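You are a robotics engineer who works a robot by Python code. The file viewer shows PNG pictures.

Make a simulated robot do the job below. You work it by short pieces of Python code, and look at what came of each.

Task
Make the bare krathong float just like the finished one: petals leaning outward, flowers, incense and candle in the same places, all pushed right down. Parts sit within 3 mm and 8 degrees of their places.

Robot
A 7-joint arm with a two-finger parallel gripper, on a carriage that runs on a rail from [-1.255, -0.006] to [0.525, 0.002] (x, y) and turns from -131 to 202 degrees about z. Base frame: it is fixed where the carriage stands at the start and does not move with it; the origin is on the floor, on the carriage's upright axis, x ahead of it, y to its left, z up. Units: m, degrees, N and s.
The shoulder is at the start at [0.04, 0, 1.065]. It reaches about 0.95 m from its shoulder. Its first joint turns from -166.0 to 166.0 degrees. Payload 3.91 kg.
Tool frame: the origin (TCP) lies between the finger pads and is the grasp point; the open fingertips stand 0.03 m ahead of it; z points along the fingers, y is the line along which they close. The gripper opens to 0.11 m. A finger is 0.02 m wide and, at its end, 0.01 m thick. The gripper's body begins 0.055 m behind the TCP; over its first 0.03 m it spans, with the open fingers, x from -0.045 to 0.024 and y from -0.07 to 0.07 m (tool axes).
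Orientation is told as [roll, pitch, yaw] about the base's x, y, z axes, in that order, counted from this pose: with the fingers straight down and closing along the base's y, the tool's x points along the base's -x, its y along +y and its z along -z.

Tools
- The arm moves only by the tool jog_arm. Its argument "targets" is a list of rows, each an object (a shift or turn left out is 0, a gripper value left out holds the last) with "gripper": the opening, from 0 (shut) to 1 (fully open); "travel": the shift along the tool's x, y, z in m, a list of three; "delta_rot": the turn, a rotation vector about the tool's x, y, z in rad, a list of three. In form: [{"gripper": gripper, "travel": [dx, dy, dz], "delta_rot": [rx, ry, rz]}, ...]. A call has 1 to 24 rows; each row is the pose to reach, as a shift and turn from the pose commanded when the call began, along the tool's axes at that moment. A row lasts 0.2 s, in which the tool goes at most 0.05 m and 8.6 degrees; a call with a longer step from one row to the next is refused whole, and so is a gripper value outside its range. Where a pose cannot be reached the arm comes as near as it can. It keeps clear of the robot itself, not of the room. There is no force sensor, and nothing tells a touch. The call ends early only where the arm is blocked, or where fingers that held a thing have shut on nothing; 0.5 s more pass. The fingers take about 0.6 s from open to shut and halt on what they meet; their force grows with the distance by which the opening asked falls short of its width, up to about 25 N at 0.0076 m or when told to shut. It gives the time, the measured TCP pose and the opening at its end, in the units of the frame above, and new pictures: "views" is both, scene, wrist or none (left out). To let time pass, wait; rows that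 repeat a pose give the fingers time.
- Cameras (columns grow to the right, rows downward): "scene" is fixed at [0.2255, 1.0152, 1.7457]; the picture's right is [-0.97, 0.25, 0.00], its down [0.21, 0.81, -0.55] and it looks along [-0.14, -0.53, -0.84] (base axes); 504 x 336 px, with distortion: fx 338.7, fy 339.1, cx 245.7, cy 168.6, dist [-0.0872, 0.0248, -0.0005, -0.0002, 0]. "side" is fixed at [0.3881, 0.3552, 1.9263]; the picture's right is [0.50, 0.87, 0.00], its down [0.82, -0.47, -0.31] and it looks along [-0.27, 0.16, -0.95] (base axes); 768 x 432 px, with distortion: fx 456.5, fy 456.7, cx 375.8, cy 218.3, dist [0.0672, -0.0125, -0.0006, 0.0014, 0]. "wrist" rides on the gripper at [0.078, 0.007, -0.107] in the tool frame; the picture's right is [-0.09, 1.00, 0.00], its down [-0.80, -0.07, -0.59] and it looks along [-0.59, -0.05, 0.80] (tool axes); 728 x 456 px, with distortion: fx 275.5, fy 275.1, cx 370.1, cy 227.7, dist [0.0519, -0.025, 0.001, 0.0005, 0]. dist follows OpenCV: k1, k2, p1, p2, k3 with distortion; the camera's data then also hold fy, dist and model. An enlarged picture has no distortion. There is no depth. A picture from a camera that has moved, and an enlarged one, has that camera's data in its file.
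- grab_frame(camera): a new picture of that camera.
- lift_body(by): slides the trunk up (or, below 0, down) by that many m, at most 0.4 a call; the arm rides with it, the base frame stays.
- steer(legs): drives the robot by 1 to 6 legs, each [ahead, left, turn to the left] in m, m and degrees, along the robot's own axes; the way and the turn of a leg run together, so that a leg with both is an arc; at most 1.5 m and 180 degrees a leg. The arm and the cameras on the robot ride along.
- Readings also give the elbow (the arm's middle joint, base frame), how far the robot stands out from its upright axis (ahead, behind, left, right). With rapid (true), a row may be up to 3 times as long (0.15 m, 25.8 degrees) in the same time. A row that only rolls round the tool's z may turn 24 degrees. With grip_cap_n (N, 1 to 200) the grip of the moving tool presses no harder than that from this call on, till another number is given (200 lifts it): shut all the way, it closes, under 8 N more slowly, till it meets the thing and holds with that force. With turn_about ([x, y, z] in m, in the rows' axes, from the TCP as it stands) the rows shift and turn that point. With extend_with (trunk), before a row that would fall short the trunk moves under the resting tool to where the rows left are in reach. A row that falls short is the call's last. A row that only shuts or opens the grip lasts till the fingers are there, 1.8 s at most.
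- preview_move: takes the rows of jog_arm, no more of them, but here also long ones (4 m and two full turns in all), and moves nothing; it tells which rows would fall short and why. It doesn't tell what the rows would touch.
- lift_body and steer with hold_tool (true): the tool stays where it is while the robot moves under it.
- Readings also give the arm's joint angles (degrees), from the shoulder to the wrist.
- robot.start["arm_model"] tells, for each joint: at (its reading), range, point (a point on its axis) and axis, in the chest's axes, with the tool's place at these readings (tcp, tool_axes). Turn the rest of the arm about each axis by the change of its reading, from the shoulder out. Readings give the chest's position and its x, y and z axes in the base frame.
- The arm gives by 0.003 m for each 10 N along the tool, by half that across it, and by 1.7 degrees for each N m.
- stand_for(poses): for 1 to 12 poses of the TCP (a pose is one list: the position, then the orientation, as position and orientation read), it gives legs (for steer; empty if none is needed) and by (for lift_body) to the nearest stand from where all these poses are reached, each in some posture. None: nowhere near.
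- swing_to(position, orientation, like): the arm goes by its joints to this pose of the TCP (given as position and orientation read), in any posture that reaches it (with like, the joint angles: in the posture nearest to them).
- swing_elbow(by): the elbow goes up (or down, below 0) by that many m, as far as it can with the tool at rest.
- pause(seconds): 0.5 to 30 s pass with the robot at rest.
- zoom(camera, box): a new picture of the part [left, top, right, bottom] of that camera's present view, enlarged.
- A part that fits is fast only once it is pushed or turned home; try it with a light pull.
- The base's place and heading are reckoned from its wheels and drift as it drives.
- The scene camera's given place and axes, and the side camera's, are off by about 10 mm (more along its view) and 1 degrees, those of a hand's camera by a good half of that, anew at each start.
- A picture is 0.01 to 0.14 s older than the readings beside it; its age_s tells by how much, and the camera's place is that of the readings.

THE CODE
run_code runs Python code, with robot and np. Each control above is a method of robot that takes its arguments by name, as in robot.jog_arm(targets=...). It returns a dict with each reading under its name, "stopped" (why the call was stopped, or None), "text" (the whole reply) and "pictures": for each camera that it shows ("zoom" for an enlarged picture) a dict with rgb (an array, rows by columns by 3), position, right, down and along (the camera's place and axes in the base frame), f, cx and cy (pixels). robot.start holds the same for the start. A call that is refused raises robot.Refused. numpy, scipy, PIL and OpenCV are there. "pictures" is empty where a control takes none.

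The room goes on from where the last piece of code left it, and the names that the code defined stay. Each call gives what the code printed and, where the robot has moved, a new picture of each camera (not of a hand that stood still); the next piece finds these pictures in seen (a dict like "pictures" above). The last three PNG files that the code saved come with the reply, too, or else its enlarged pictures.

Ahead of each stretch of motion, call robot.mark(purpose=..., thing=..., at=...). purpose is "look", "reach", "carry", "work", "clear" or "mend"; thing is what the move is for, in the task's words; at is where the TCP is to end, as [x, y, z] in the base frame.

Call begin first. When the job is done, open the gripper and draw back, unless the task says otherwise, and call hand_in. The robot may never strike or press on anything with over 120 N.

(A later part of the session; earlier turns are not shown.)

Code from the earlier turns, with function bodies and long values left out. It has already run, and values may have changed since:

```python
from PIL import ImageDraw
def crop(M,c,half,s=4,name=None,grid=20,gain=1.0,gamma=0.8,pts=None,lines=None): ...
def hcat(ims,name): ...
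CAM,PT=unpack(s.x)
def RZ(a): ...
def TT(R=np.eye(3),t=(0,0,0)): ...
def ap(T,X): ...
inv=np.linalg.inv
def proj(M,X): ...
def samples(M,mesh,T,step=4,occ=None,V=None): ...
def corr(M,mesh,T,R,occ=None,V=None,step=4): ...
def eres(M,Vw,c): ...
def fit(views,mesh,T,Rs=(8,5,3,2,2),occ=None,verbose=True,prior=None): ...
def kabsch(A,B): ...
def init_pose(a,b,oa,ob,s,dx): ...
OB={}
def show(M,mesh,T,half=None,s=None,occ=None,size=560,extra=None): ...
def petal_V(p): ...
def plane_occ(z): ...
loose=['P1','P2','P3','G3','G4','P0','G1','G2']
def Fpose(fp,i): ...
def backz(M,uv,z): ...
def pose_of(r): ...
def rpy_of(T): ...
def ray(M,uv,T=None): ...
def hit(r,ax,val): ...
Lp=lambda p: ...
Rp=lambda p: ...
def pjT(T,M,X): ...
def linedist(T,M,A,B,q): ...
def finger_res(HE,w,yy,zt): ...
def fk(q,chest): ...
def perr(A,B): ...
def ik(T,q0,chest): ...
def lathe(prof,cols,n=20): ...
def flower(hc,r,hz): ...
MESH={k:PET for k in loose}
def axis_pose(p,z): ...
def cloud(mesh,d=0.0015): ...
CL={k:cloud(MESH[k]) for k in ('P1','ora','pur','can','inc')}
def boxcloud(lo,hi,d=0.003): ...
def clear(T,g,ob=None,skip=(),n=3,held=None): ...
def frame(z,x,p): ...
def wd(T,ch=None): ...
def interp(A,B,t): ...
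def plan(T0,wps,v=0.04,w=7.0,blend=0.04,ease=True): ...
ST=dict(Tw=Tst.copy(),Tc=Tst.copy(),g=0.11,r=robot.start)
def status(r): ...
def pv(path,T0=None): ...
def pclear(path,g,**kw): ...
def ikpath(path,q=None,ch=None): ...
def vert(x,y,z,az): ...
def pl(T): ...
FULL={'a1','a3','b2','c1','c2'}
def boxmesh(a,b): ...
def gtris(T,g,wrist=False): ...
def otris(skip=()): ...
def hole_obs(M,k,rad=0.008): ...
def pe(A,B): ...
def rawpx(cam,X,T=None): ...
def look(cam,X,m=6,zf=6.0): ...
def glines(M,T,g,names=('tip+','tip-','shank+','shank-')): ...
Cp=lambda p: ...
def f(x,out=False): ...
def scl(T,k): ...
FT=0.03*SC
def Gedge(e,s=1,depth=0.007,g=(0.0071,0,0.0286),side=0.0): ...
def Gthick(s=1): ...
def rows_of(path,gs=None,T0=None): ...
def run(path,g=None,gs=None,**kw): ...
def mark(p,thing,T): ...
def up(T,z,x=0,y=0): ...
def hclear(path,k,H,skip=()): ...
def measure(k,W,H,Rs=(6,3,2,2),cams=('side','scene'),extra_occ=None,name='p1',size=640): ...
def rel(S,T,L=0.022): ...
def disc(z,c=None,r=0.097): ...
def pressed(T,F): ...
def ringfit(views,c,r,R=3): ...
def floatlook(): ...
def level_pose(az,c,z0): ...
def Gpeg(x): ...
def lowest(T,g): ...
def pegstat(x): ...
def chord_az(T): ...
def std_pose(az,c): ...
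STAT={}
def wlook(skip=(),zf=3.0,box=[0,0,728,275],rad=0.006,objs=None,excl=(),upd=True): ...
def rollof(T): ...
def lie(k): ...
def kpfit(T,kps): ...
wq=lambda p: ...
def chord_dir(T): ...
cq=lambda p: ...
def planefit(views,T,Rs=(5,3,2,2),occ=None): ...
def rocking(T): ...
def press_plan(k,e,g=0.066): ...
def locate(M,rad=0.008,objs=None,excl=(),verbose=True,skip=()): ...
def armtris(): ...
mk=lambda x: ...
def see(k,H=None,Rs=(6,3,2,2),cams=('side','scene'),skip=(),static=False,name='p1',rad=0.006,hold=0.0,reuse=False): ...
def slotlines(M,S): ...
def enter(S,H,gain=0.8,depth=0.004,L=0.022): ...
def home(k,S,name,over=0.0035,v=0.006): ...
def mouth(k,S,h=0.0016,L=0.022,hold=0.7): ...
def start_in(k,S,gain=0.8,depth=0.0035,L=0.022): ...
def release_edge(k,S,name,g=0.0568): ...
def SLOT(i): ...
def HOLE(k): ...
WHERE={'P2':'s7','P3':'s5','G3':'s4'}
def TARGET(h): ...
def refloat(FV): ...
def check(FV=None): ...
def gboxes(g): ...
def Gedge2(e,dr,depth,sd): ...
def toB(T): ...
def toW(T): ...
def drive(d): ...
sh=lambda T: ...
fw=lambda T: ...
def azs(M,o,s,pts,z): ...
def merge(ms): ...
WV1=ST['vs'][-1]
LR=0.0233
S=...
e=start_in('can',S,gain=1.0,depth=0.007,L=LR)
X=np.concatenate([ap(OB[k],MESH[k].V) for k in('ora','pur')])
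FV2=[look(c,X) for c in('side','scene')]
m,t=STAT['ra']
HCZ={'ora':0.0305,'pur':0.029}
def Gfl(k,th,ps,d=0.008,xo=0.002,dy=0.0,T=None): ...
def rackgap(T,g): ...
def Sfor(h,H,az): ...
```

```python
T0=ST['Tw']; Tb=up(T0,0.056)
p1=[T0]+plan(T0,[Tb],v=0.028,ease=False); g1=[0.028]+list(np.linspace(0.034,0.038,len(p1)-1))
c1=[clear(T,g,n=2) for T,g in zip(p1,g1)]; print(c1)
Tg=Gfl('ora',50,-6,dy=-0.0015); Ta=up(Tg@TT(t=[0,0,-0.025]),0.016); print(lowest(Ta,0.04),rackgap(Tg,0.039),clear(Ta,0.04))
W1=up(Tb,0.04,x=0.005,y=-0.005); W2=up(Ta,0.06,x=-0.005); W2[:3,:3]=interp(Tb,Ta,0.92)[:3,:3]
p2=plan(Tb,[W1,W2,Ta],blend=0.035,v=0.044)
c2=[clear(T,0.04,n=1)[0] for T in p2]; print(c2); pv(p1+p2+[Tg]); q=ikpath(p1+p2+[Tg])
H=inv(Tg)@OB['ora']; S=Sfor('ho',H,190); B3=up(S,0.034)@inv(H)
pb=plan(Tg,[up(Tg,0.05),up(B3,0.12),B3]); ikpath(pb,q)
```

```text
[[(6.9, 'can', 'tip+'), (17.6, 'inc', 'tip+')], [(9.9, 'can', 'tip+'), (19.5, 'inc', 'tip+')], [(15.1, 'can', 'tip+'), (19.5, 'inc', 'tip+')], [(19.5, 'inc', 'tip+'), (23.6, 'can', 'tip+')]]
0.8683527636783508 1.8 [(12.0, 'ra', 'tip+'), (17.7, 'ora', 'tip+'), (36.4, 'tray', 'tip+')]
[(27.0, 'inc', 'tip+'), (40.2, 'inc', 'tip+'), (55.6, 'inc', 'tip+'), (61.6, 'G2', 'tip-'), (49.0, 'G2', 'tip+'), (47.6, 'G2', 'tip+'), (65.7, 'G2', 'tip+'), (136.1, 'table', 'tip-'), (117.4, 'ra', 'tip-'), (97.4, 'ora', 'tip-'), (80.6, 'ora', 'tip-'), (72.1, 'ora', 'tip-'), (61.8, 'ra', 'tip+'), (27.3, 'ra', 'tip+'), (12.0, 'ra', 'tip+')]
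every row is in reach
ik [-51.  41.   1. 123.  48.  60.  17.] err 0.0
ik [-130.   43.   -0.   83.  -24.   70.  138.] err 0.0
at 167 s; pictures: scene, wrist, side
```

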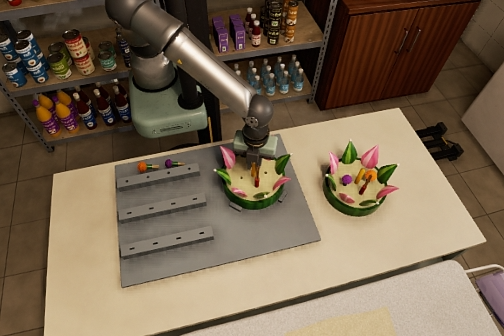

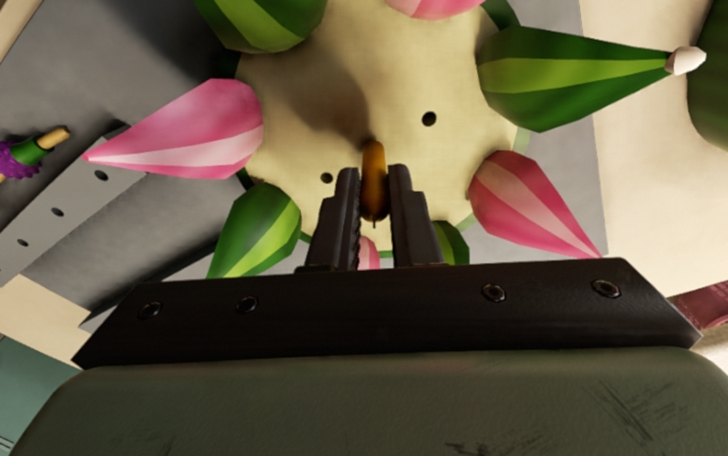

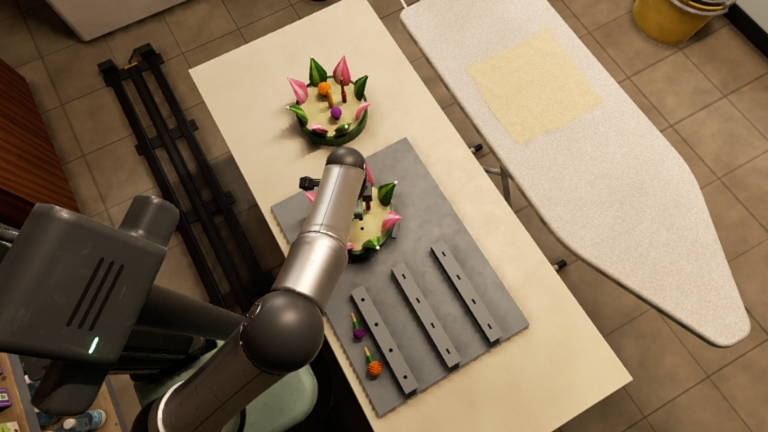

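```python
mark('clear','candle',Tb); run(p1,gs=[0.028,0.034,0.039,0.039])
mark('reach','orange flower',Tg); run(p2,g=0.039)
To=OB['ora'].copy(); T=see('ora',static=True)
FV=check()
```

```text
t 168.3 pos [0.0543, 0.4766, 0.999] [-0.1, -0.5, 64.2] gap 0.0383 q [-82.8, 37.5, 48.7, 96.3, -32.1, 61.0, 77.8] chest [0.2574, 0.0025, 1.0644]  
   read-cmd deg [-0.2   0.02  0.03] mm [-0.    1.17  1.46]
t 171.7 pos [0.4147, 0.3435, 0.8944] [0.3, 50.1, -5.3] gap 0.0383 q [-10.1, 49.3, 48.3, 121.5, 10.3, 49.7, 52.3] chest [0.2574, 0.0024, 1.0648]  
   read-cmd deg [-0.16  0.26  0.03] mm [-1.29 -0.03 -0.66]
  holes {'a2': 0.1, 'b1': 0.1, 'a1': 0.1, 'b2': 0.5, 'b3': 0.6} {'ra': (42, 0.05), 'rb': (35, 0.21)}
  fit [('side', 111, 0.56), ('scene', 75, 0.42), ('wrist', 77, 1.16)]
  hand seen-vs-expected rot(world) [ 0.25  0.28 -0.11] mm [-0.75  0.94  1.31]
  part moved rot(world) [ 0.39 -0.38  0.02] mm [-0.09  0.03  0.43]
  float turn, shift [ 0.27  0.01 -0.18] n 4 res 0.04
P2 s7 [111, 152]  in slot frame: base [0.17 0.21 0.06] peg tip [ -0.55   0.23 -21.93] rot [0.12 1.86 2.53]
P3 s5 [168, 163]  in slot frame: base [ 0.39 -0.29  0.04] peg tip [ -0.64  -0.2  -21.94] rot [ 0.22  2.7  -0.81]
G3 s4 [163, 130]  in slot frame: base [-0.19  0.08 -0.67] peg tip [ -0.51   0.06 -22.67] rot [-0.05  0.85  0.17]
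P0 s3 [184, 94]  in slot frame: base [ 0.27  0.29 -0.35] peg tip [ -0.59   0.27 -22.33] rot [-0.06  2.22  0.07]
G4 s6 [136, 160]  in slot frame: base [-0.17  0.13 -0.13] peg tip [ -0.58   0.23 -22.13] rot [0.24 1.07 0.08]
P1 s1 [135, 80]  in slot frame: base [ 0.3   0.25 -0.25] peg tip [ -0.58   0.27 -22.23] rot [0.03 2.28 0.13]
G1 s2 [151, 62]  in slot frame: base [ 0.62  0.44 -0.72] peg tip [ -0.35   0.41 -22.7 ] rot [-0.07  2.52 -0.01]
G2 s0 [106, 122]  in slot frame: base [ 0.62 -0.04  0.01] peg tip [ -0.47   0.06 -21.97] rot [0.26 2.82 0.31]
inc hi [125, 105]  in slot frame: base [ 0.48 -0.03  0.04] peg tip [  0.55  -0.03 -21.96] rot [ -0.2   -0.11 123.54]
can hc [48, 58]  in slot frame: base [ 0.34 -0.22  0.13] peg tip [  0.42  -0.2  -21.87] rot [ 0.05 -0.19  3.06]
at 172 s; pictures: scene, wrist, side, p1.png
```

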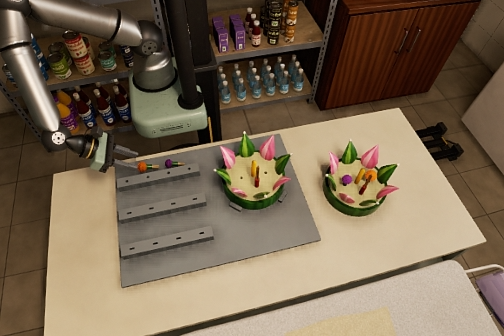

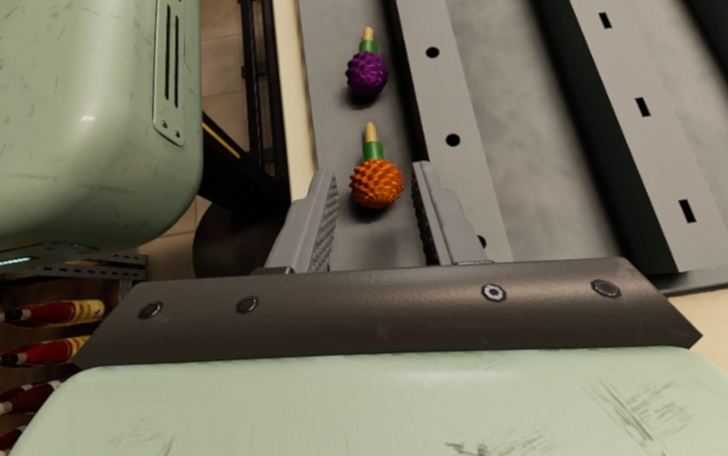

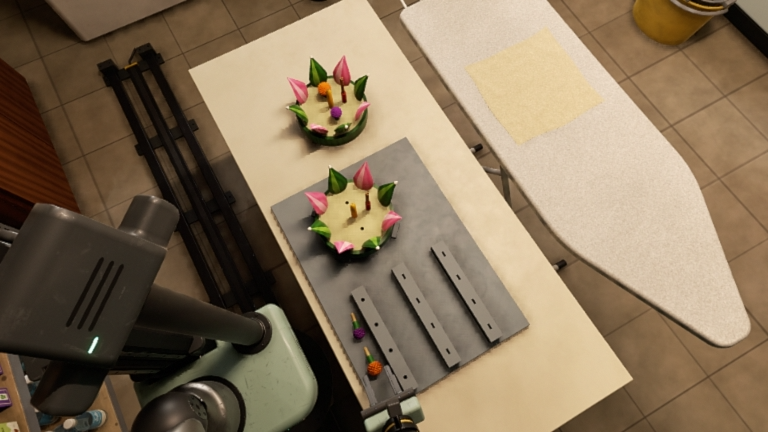

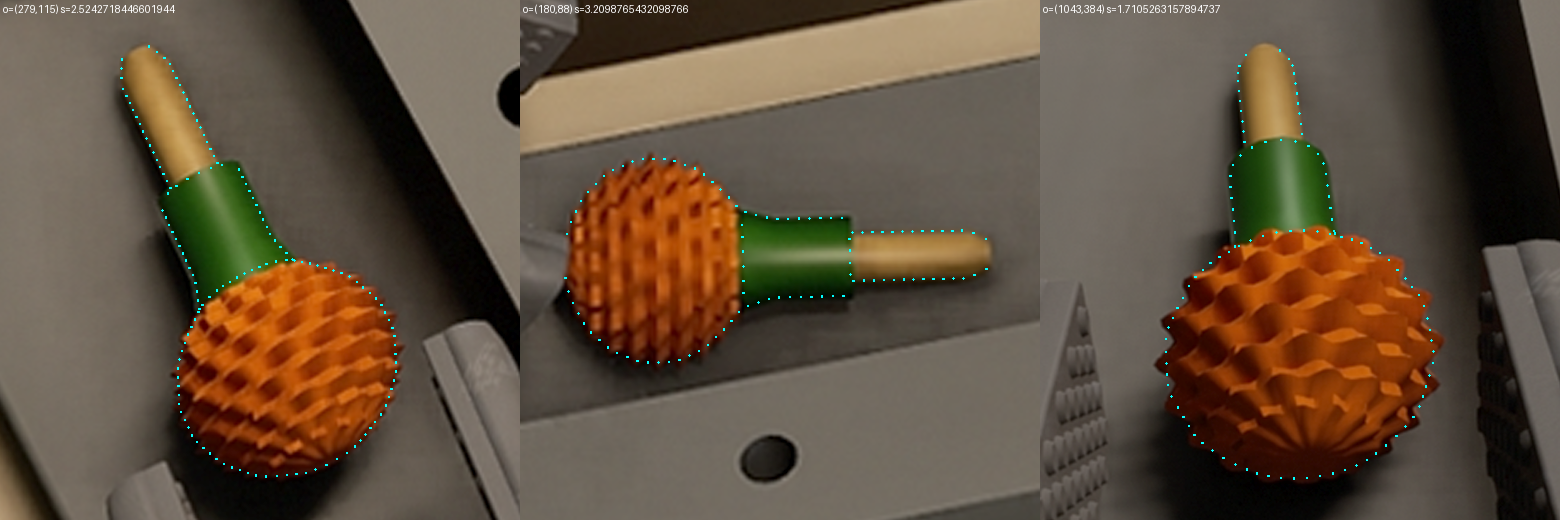

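```python
OB['ora']=axis_pose(T[:3,3]-[0,0,0.0002],T[:3,2]); Tg=Gfl('ora',50,-6,d=0.0085,dy=-0.0015)
p=plan(ST['Tw'],[up(Tg@TT(t=[0,0,-0.016]),0.005),Tg],v=0.011,blend=0.008); print([rackgap(T,0.039) for T in p],[clear(T,0.039,n=1)[0] for T in p])
run(p); T=see('ora',static=True); print(pe(Tg,ST['Tw']),rackgap(ST['Tw'],ST['g']),lowest(ST['Tw'],ST['g'])-0.832,ap(inv(ST['Tw'])@T,[0,0,0.0305]))
```

```text
[9000, np.float64(5.6), np.float64(3.9), np.float64(2.3), np.float64(1.8)] [(9.1, 'ra', 'tip+'), (5.5, 'ra', 'tp2+'), (2.1, 'ora', 'tip+'), (1.2, 'ora', 'tip+'), (1.2, 'ora', 'tip+')]
t 173.1 pos [0.3965, 0.3442, 0.8624] [0.1, 49.5, -5.3] gap 0.0383 q [-12.8, 53.2, 46.7, 122.8, 8.4, 43.8, 52.8] chest [0.2574, 0.0025, 1.065]  
   read-cmd deg [-0.19 -0.04 -0.07] mm [-1.26 -0.07  0.18]
  holes {'a2': 0.1, 'a1': 0.1, 'b2': 0.8} {'ra': (32, 0.16), 'rb': (21, 0.09)}
  fit [('side', 107, 0.5), ('scene', 63, 0.33), ('wrist', 100, 1.45)]
  hand seen-vs-expected rot(world) [ 0.11 -0.26 -0.05] mm [-0.22  0.54  0.55]
  part moved rot(world) [-1.12 -0.4  -0.1 ] mm [0.09 0.04 0.15]
rot(world) [ 0.11 -0.26 -0.05] mm [-0.22  0.54  0.55] 1.2 0.004783373640027677 [-0.0022  0.0011  0.0219]
at 173 s; pictures: scene, wrist, side, p1.png
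```

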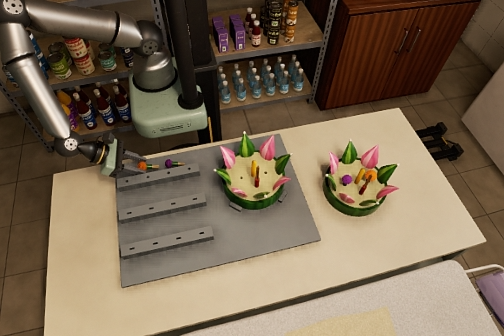

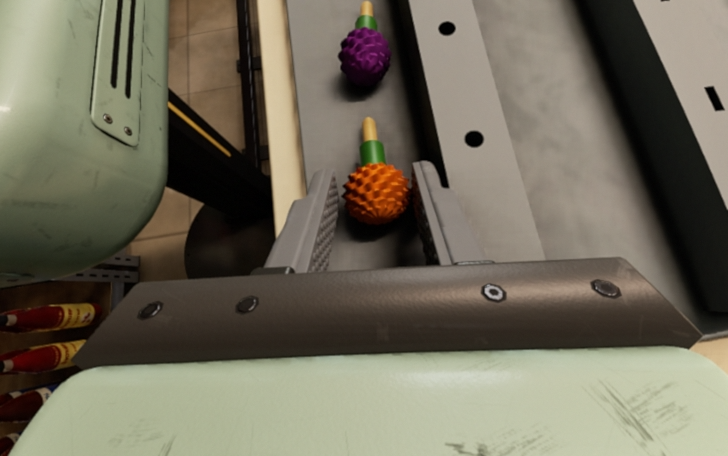

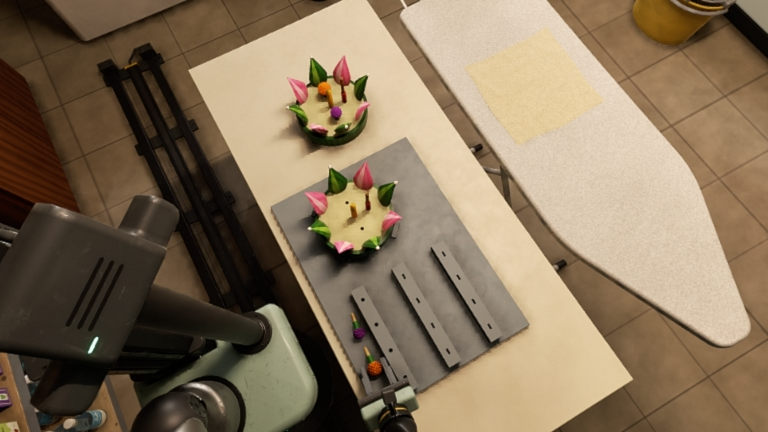

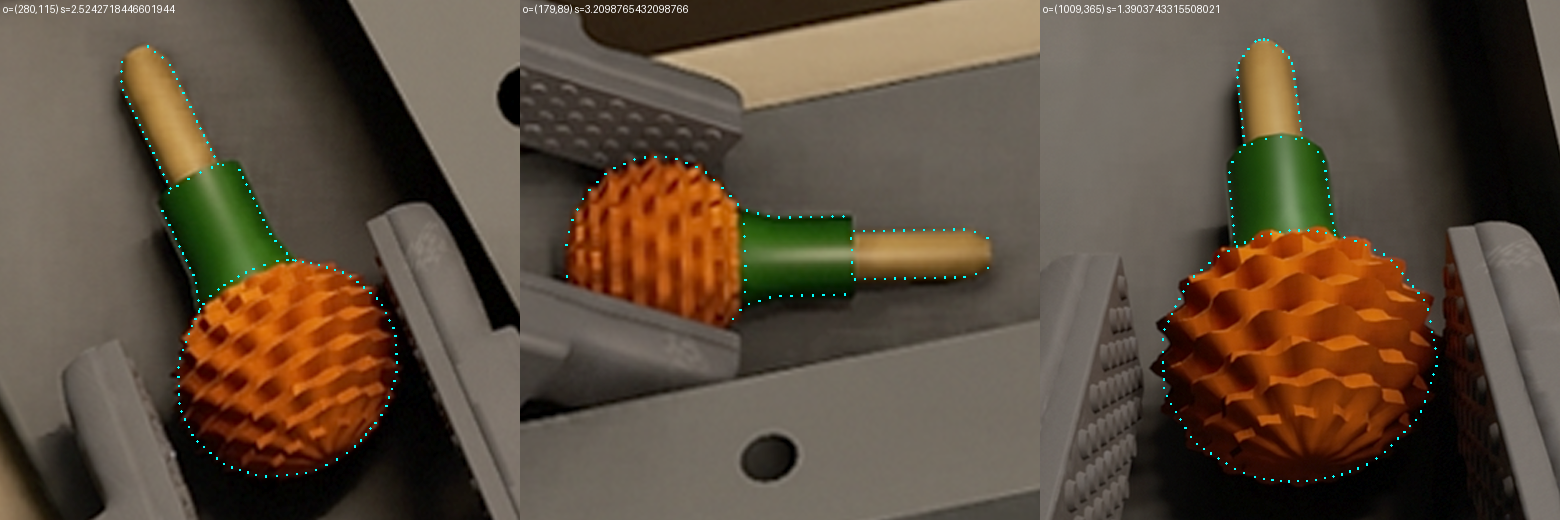

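```python
run([ST['Tw']],g=0.0,grip_cap_n=16); T=see('ora',static=True); H=inv(ST['Tw'])@T; print(ap(H,[0,0,0.0305]),H[:3,2].round(3))
S=Sfor('ho',H,190); B3=up(S,0.034)@inv(H); T0=ST['Tw']
A1=up(T0,0.035,y=-0.003); B1=up(T0,0.17,x=-0.05,y=0.03); B1[:3,:3]=interp(T0,B3,0.3)[:3,:3]; B2=up(B3,0.105,x=-0.002,y=-0.005); Bm=up(B2,0.01,x=0.10,y=-0.04); Bm[:3,:3]=interp(T0,B3,0.85)[:3,:3]
pa=plan(T0,[A1],v=0.018,ease=False); pb=plan(A1,[B1,Bm,B2,B3],v=0.042,blend=0.035)
hclear(pb,'ora',H); pclear(pb,ST['g'],skip=['ora']); pv(pa+pb)
```

```text
t 173.8 pos [0.3965, 0.3443, 0.8623] [0.1, 49.5, -5.3] gap 0.0289 q [-12.8, 53.2, 46.7, 122.8, 8.4, 43.8, 52.8] chest [0.2574, 0.0025, 1.065]  
   read-cmd deg [-0.19 -0.04 -0.07] mm [-1.26  0.03  0.08]
  holes {'a2': 0.1, 'a1': 0.1, 'b2': 0.8} {'ra': (38, 0.18), 'rb': (21, 0.11)}
  fit [('side', 89, 0.52), ('scene', 61, 0.35), ('wrist', 83, 1.4)]
  hand seen-vs-expected rot(world) [-0.01 -0.04 -0.01] mm [ 0.05  0.13 -0.08]
  part moved rot(world) [ 0.67  0.63 -1.24] mm [-0.44 -0.08  0.7 ]
[-0.0017  0.0001  0.0219] [-0.445  0.033 -0.895]
held 33pur - - - - - - - - - - 40can 39can 29can 18can 11float
path 16 [((21.7, 'can', 'tip-'), 15), ((23.5, 'can', 'tip-'), 14), ((32.3, 'ra', 'tip+'), 0)]
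every row is in reach
at 174 s; pictures: scene, wrist, side, p1.png
```

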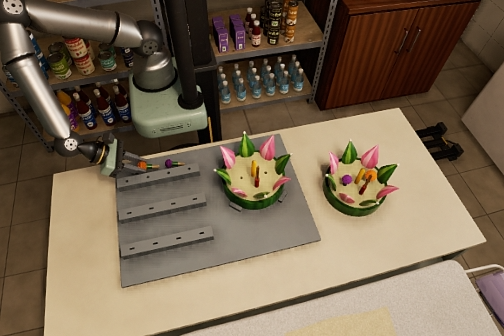

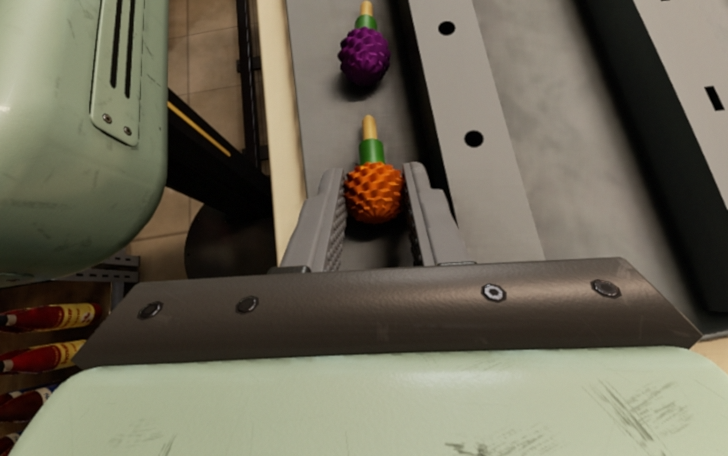

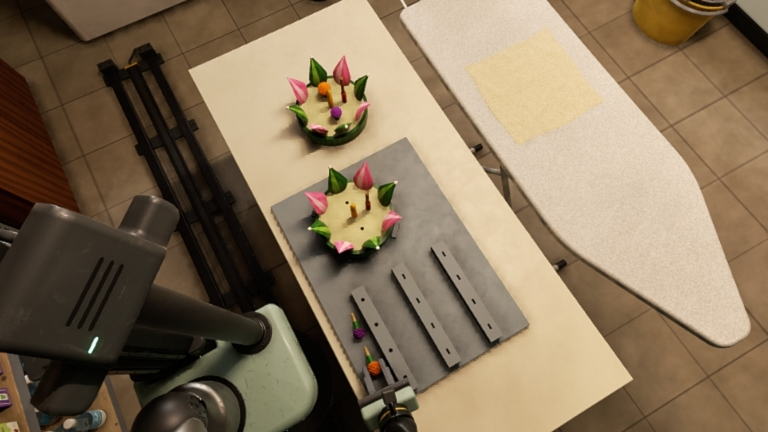

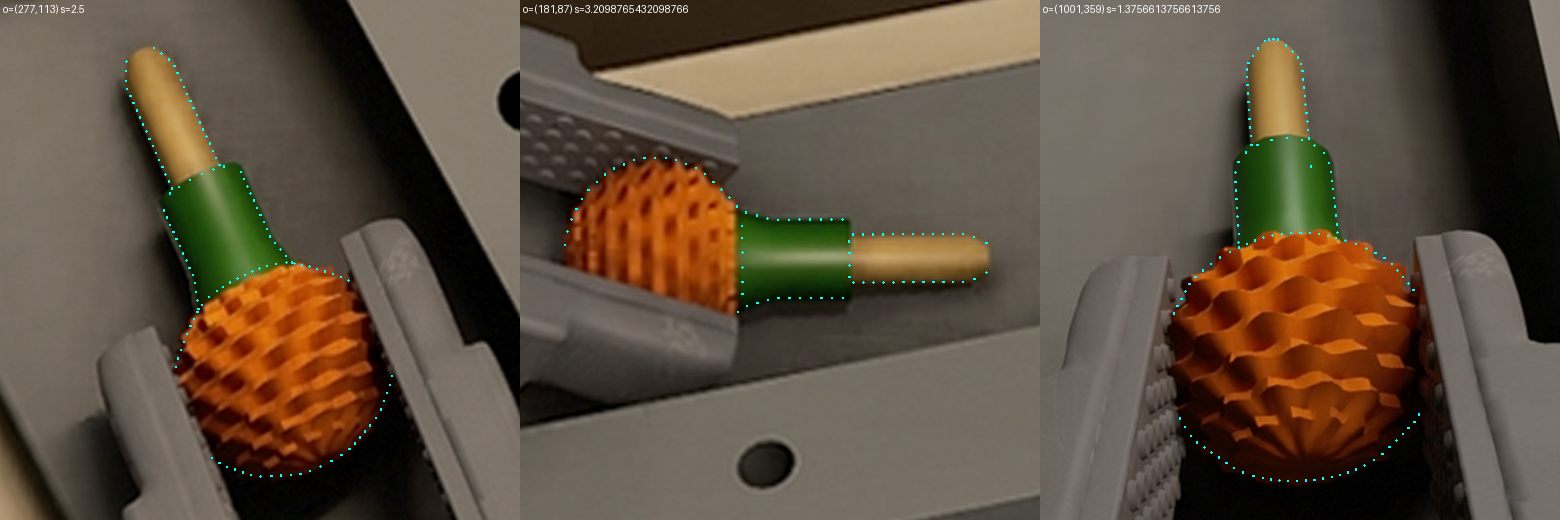

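```python
mark('carry','orange flower',S@inv(H)); run(pa+pb)
T=see('ora',H,hold=0.3); rel(S,T,LR)
```

```text
t 178.8 pos [0.0058, 0.47, 0.952] [1.9, -26.4, 6.2] gap 0.0289 q [-96.6, 55.8, 55.9, 85.0, -61.1, 89.3, 158.0] chest [0.2574, 0.0024, 1.0642]  
   read-cmd deg [-0.1   0.12 -0.04] mm [-0.72 -0.59  1.74]
  holes {} {'P1': (23, 0.44), 'P2': (29, 0.67), 'P3': (171, 0.49), 'G3': (95, 0.5), 'G4': (144, 0.5), 'P0': (224, 0.3), 'G1': (161, 0.47), 'G2': (42, 0.32), 'rb': (11, 0.11), 'rc': (8, 1.15), 'fl': (125, 0.48)}
  fit [('side', 42, 0.68), ('scene', 30, 0.74), ('wrist', 86, 1.08)]
  hand seen-vs-expected rot(world) [-0.21  0.09  0.23] mm [ 0.35 -2.02 -2.92]
  part slip rot(world) [-0.08 -0.44  0.01] mm [-0.17  0.    0.11]
  in slot frame: base [-0.13 -2.15 31.16] peg tip [ 0.   -2.28  7.86] rot [-0.32 -0.32  0.24]
at 179 s; pictures: scene, wrist, side, p1.png
```

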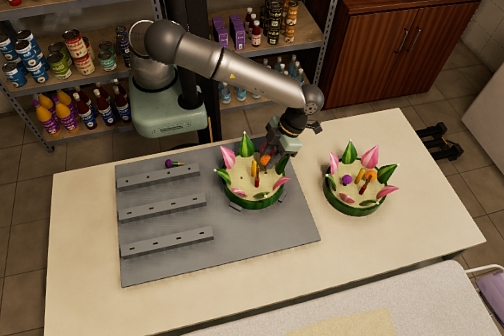

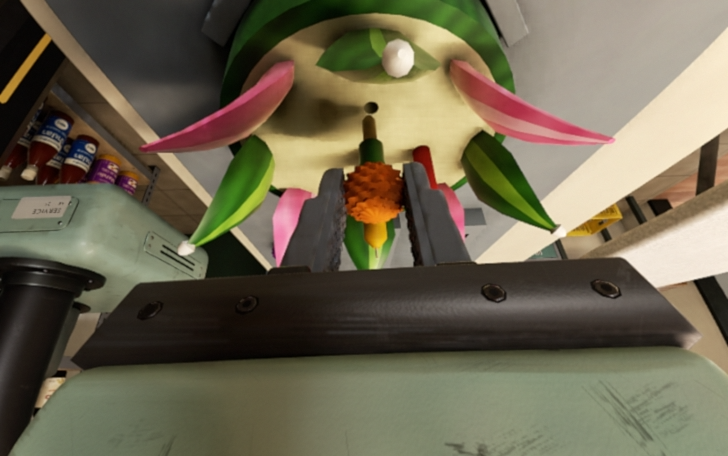

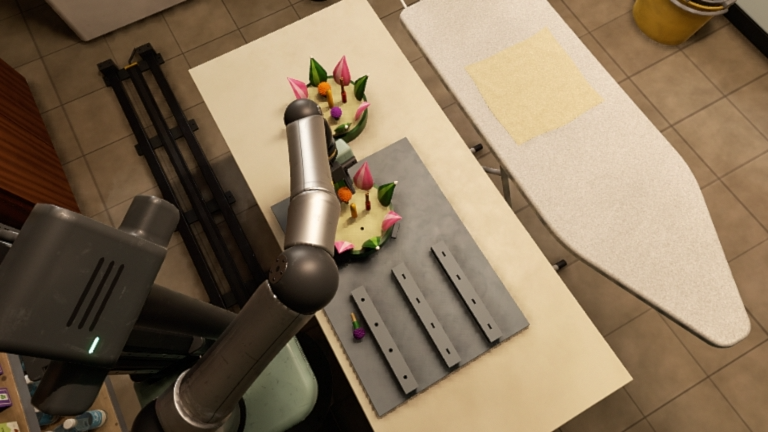

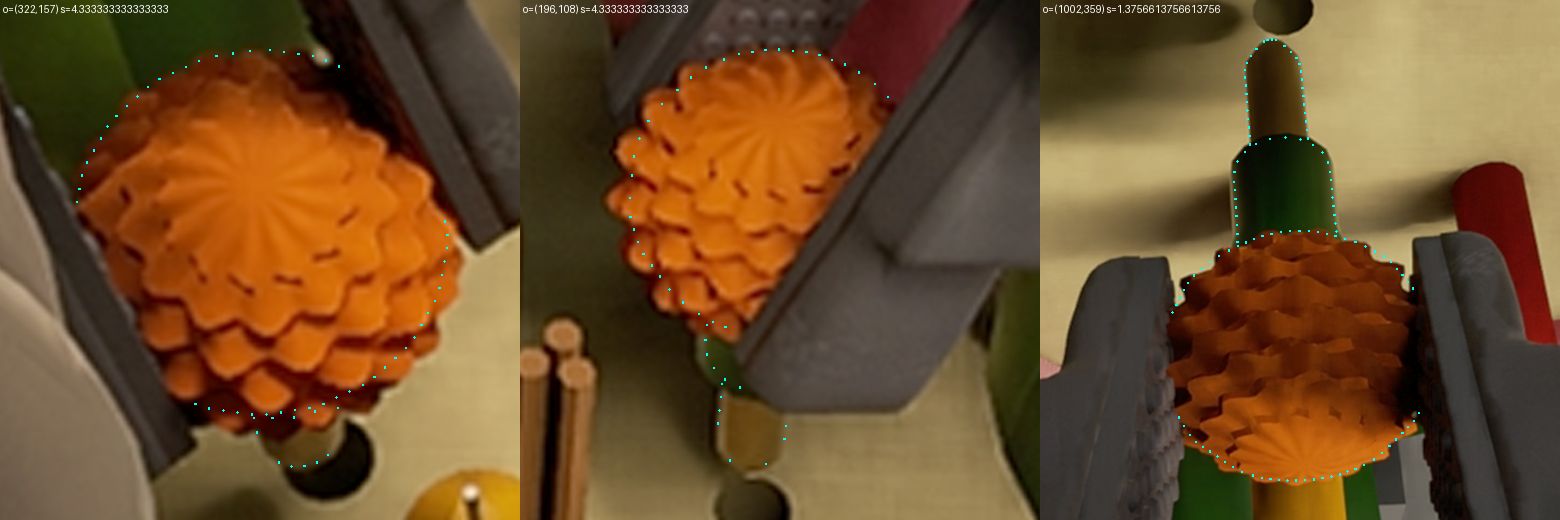

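```python
loose+=['can','inc']
def ringpts(h,r=0.0044): return PT[h]+np.array([[r*np.cos(a),r*np.sin(a),0] for a in np.linspace(0,6.28,24)])
def pegview(k,h,name='p2'):
    ims=[]
    for M in ST['vs']:
        c=proj(M,(ap(OB[k],[0,0,-0.012])+PT[h])/2); half=55 if M['cam']!='wrist' else 110; s=300/half
        I=crop(M,c,half,s); d=ImageDraw.Draw(I); o=np.round(c-half)
        for q in (samples(M,MESH[k],OB[k],3)[4]-o)*s: d.ellipse([q[0]-1,q[1]-1,q[0]+1,q[1]+1],fill=(0,255,255))
        for q in (proj(M,ringpts(h))-o)*s: d.ellipse([q[0]-1,q[1]-1,q[0]+1,q[1]+1],fill=(255,0,0))
        ims.append(I)
    hcat(ims,name)
T=see('ora',H,hold=0.3,reuse=True); rel(S,T,LR); pegview('ora','ho'); print(S[:3,0])
```

```text
holes {} {'P1': (23, 0.42), 'P2': (29, 0.79), 'P3': (170, 0.5), 'G3': (96, 0.51), 'G4': (145, 0.49), 'P0': (226, 0.32), 'G1': (161, 0.45), 'G2': (42, 0.34), 'can': (24, 1.27), 'inc': (14, 0.18), 'rb': (11, 0.08), 'rc': (8, 1.19), 'fl': (125, 0.48)}
  fit [('side', 42, 0.6), ('scene', 30, 0.73), ('wrist', 86, 1.13)]
  hand seen-vs-expected rot(world) [-0.2   0.09  0.23] mm [ 0.36 -2.02 -2.93]
  part slip rot(world) [-0.07 -0.44  0.01] mm [-0.18  0.01  0.09]
  in slot frame: base [-0.13 -2.14 31.13] peg tip [ 0.   -2.27  7.83] rot [-0.31 -0.32  0.24]
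[0.9945 0.105  0.    ]
at 179 s; pictures: p1.png, p2.png
```

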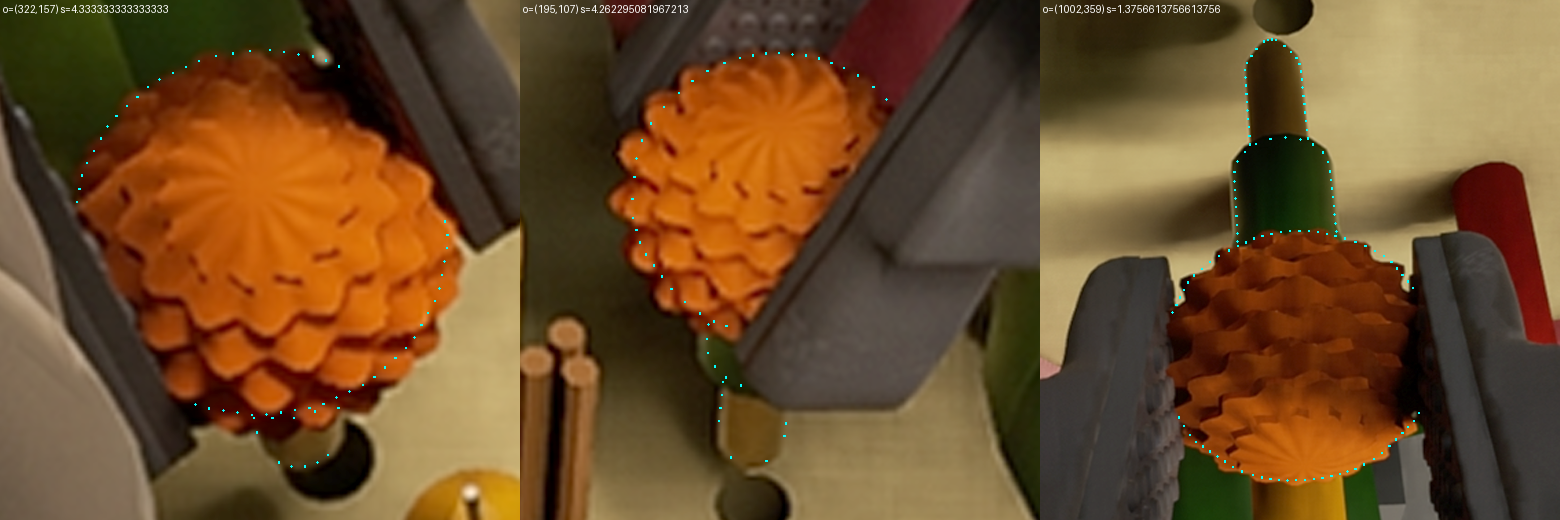

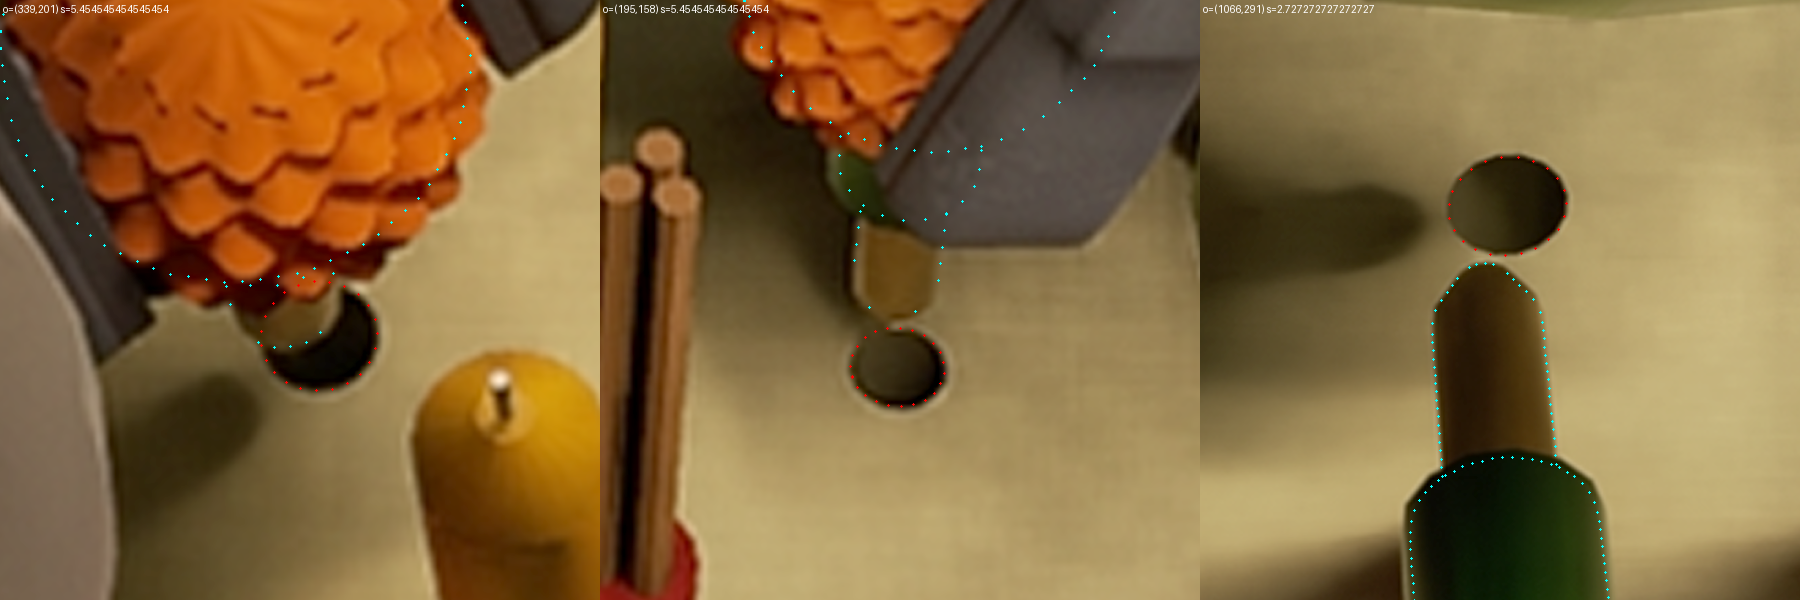

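```python
FULL.add('ho'); OB['ora']=up(OB['ora'],-0.0003,x=0.0003); e=start_in('ora',S,gain=1.0,depth=0.007,L=LR); print(e); pegview('ora','ho')
if e[2]<-0.005 and np.abs(e[:2]).max()<0.0012 and OB['ora'][2,2]>0.999: T=home('ora',S,'orange flower',over=0.004)
```

```text
t 180.2 pos [0.0045, 0.4731, 0.9373] [1.9, -26.4, 6.2] gap 0.0289 q [-97.1, 56.8, 54.9, 85.0, -61.6, 88.1, 158.3] chest [0.2574, 0.0024, 1.0641]  
   read-cmd deg [-0.1   0.12 -0.04] mm [-1.53  0.31  1.32]
  holes {} {'P1': (17, 0.53), 'P2': (24, 0.58), 'P3': (184, 0.51), 'G3': (92, 0.34), 'G4': (148, 0.55), 'P0': (241, 0.33), 'G1': (174, 0.49), 'G2': (20, 0.3), 'can': (33, 1.18), 'rb': (8, 0.29), 'rc': (8, 1.2), 'fl': (136, 0.5)}
  fit [('side', 37, 0.67), ('scene', 28, 0.74), ('wrist', 73, 1.59)]
  hand seen-vs-expected rot(world) [-0.04  0.03 -0.01] mm [ 0.35 -0.1   0.44]
  part slip rot(world) [-0.05 -0.27  0.01] mm [-0.15 -0.09  0.55]
  in slot frame: base [ 0.02 -0.11 17.28] peg tip [ 0.25 -0.29 -6.02] rot [-0.42 -0.55  0.25]
[ 0.0002 -0.0003 -0.006 ]
t 181.6 pos [0.0047, 0.4717, 0.921] [1.9, -26.0, 6.1] gap 0.0289 q [-97.4, 57.8, 53.9, 85.5, -62.1, 86.3, 159.1] chest [0.2574, 0.0024, 1.064]  
   read-cmd deg [ 0.13  0.14 -0.23] mm [-1.73 -0.98  2.48]
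  holes {} {'P1': (12, 0.48), 'P2': (18, 0.54), 'P3': (201, 0.49), 'G3': (96, 0.4), 'G4': (98, 0.48), 'P0': (258, 0.28), 'G1': (137, 0.59), 'G2': (15, 0.23), 'can': (33, 0.43), 'rc': (7, 1.21), 'fl': (144, 0.45)}
  fit [('side', 35, 0.86), ('scene', 24, 0.43), ('wrist', 48, 1.29)]
  hand seen-vs-expected rot(world) [-0.23 -0.08  0.24] mm [-0.92 -0.54  0.43]
  part slip rot(world) [-0.09  0.02  0.02] mm [ 0.17 -0.42  0.24]
  in slot frame: base [-0.8  -1.07  0.7 ] peg tip [ -0.72  -1.24 -21.3 ] rot [-0.45 -0.19  0.33]
at 182 s; pictures: scene, wrist, side, p2.png, p1.png
```

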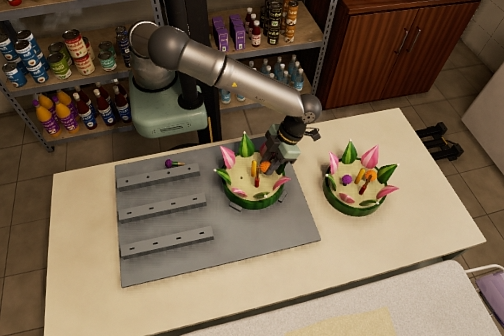

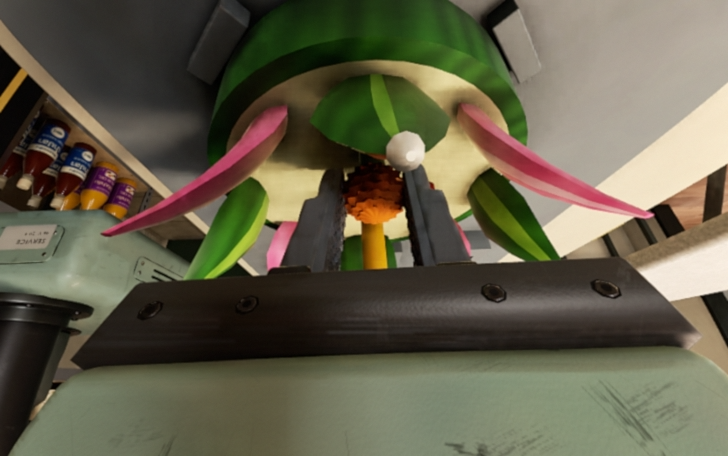

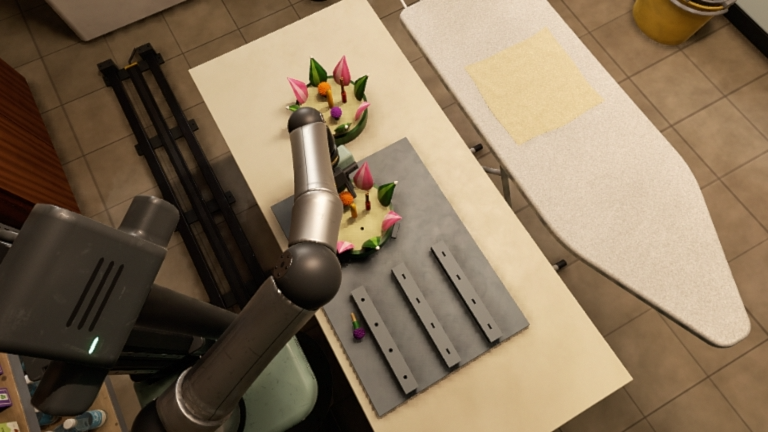

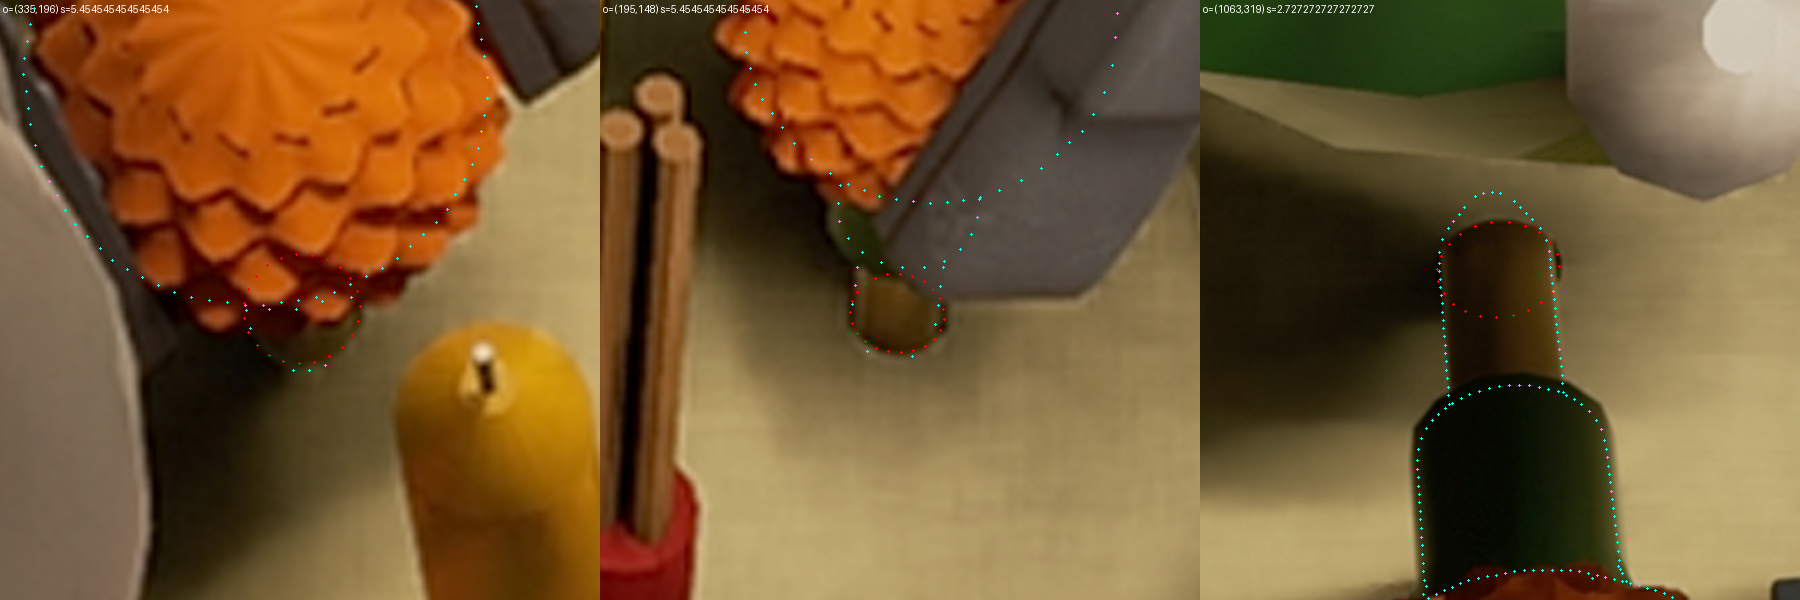

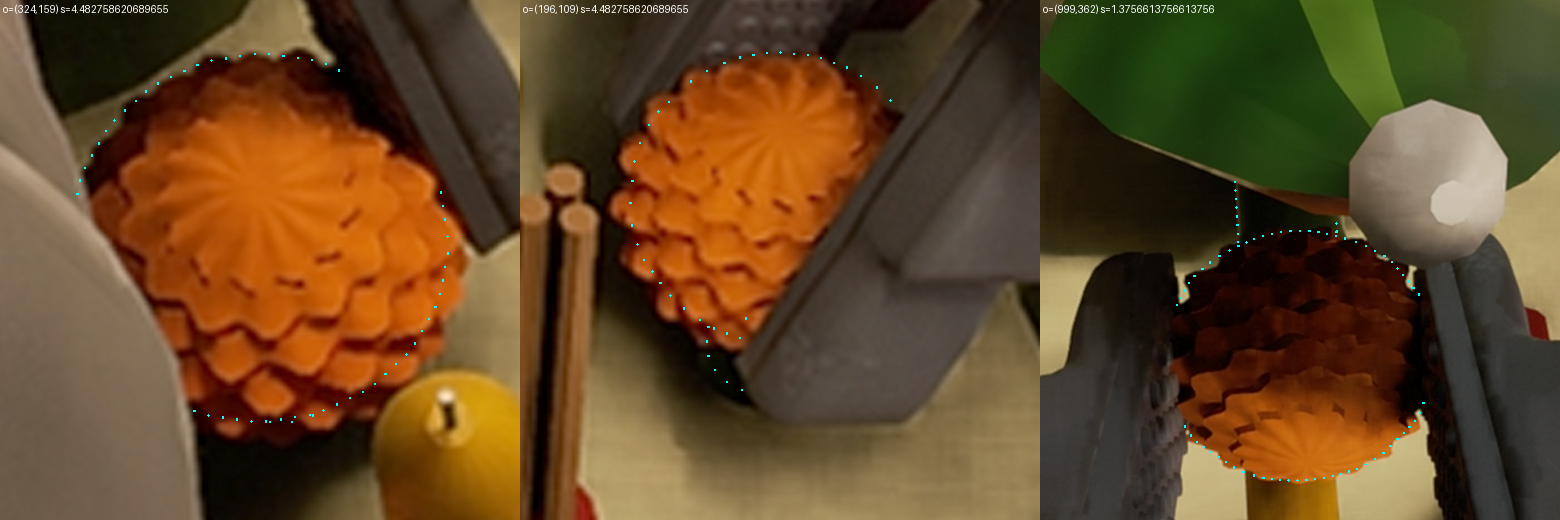

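```python
OB['ora']=S.copy(); WHERE['ora']='ho'; T0=ST['Tw']; Tb=up(T0@TT(t=[0,0,-0.025]),0.035)
p1=[T0]+plan(T0,[Tb],v=0.021,ease=False); g1=[0.041]*len(p1)
c1=[clear(T,g,n=2) for T,g in zip(p1,g1)]; print(c1)
Tg=Gfl('pur',50,-12,d=0.008,dy=-0.0032); Ta=up(Tg@TT(t=[0,0,-0.025]),0.016); print(lowest(Ta,0.04),rackgap(Tg,0.032),clear(Ta,0.032))
W1=up(Tb,0.075,x=0.0,y=-0.015); Wm=up(W1,0.0,x=0.15,y=-0.06); Wm[:3,:3]=interp(Tb,Ta,0.45)[:3,:3]; W2=up(Ta,0.06,x=-0.005); W2[:3,:3]=interp(Tb,Ta,0.92)[:3,:3]
p2=plan(Tb,[W1,Wm,W2,Ta],blend=0.04,v=0.044)
c2=[clear(T,0.04,n=1)[0] for T in p2]; print(c2); pv(p1+p2+[Tg]); q=ikpath(p1+p2+[Tg])
H=inv(Tg)@OB['pur']; S2=Sfor('hp',H,-20); B3=up(S2,0.034)@inv(H)
pb=plan(Tg,[up(Tg,0.05),vert(0.24,0.43,1.02,255),up(B3,0.12),B3]); ikpath(pb,q)
```

```text
[[(3.1, 'ora', 'tip+'), (16.8, 'P0', 'shank+')], [(6.5, 'ora', 'tip+'), (22.9, 'P0', 'tip+')], [(20.2, 'ora', 'tip-'), (31.4, 'P3', 'tip-')], [(37.2, 'ora', 'tip-'), (37.8, 'can', 'tip-')]]
0.8672935383158722 1.3 [(12.5, 'ra', 'tip+'), (17.7, 'pur', 'tip+'), (35.3, 'tray', 'tip-')]
[(40.0, 'inc', 'tip+'), (88.3, 'G3', 'tip+'), (200.6, 'table', 'tip-'), (200.6, 'table', 'tip-'), (201.1, 'table', 'tip-'), (200.7, 'table', 'tip-'), (193.5, 'table', 'tip-'), (177.7, 'table', 'tip-'), (159.0, 'table', 'tip-'), (140.8, 'table', 'tip-'), (101.1, 'ra', 'tip+'), (63.7, 'ra', 'tip+'), (26.5, 'ra', 'tip+'), (10.2, 'ra', 'tip+')]
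every row is in reach
ik [-60.  37.   1. 133.  66.  53.  12.] err 0.0
ik [-102.   26.    2.  114.   43.   32.  -86.] err 0.0
at 182 s; pictures: scene, wrist, side
```

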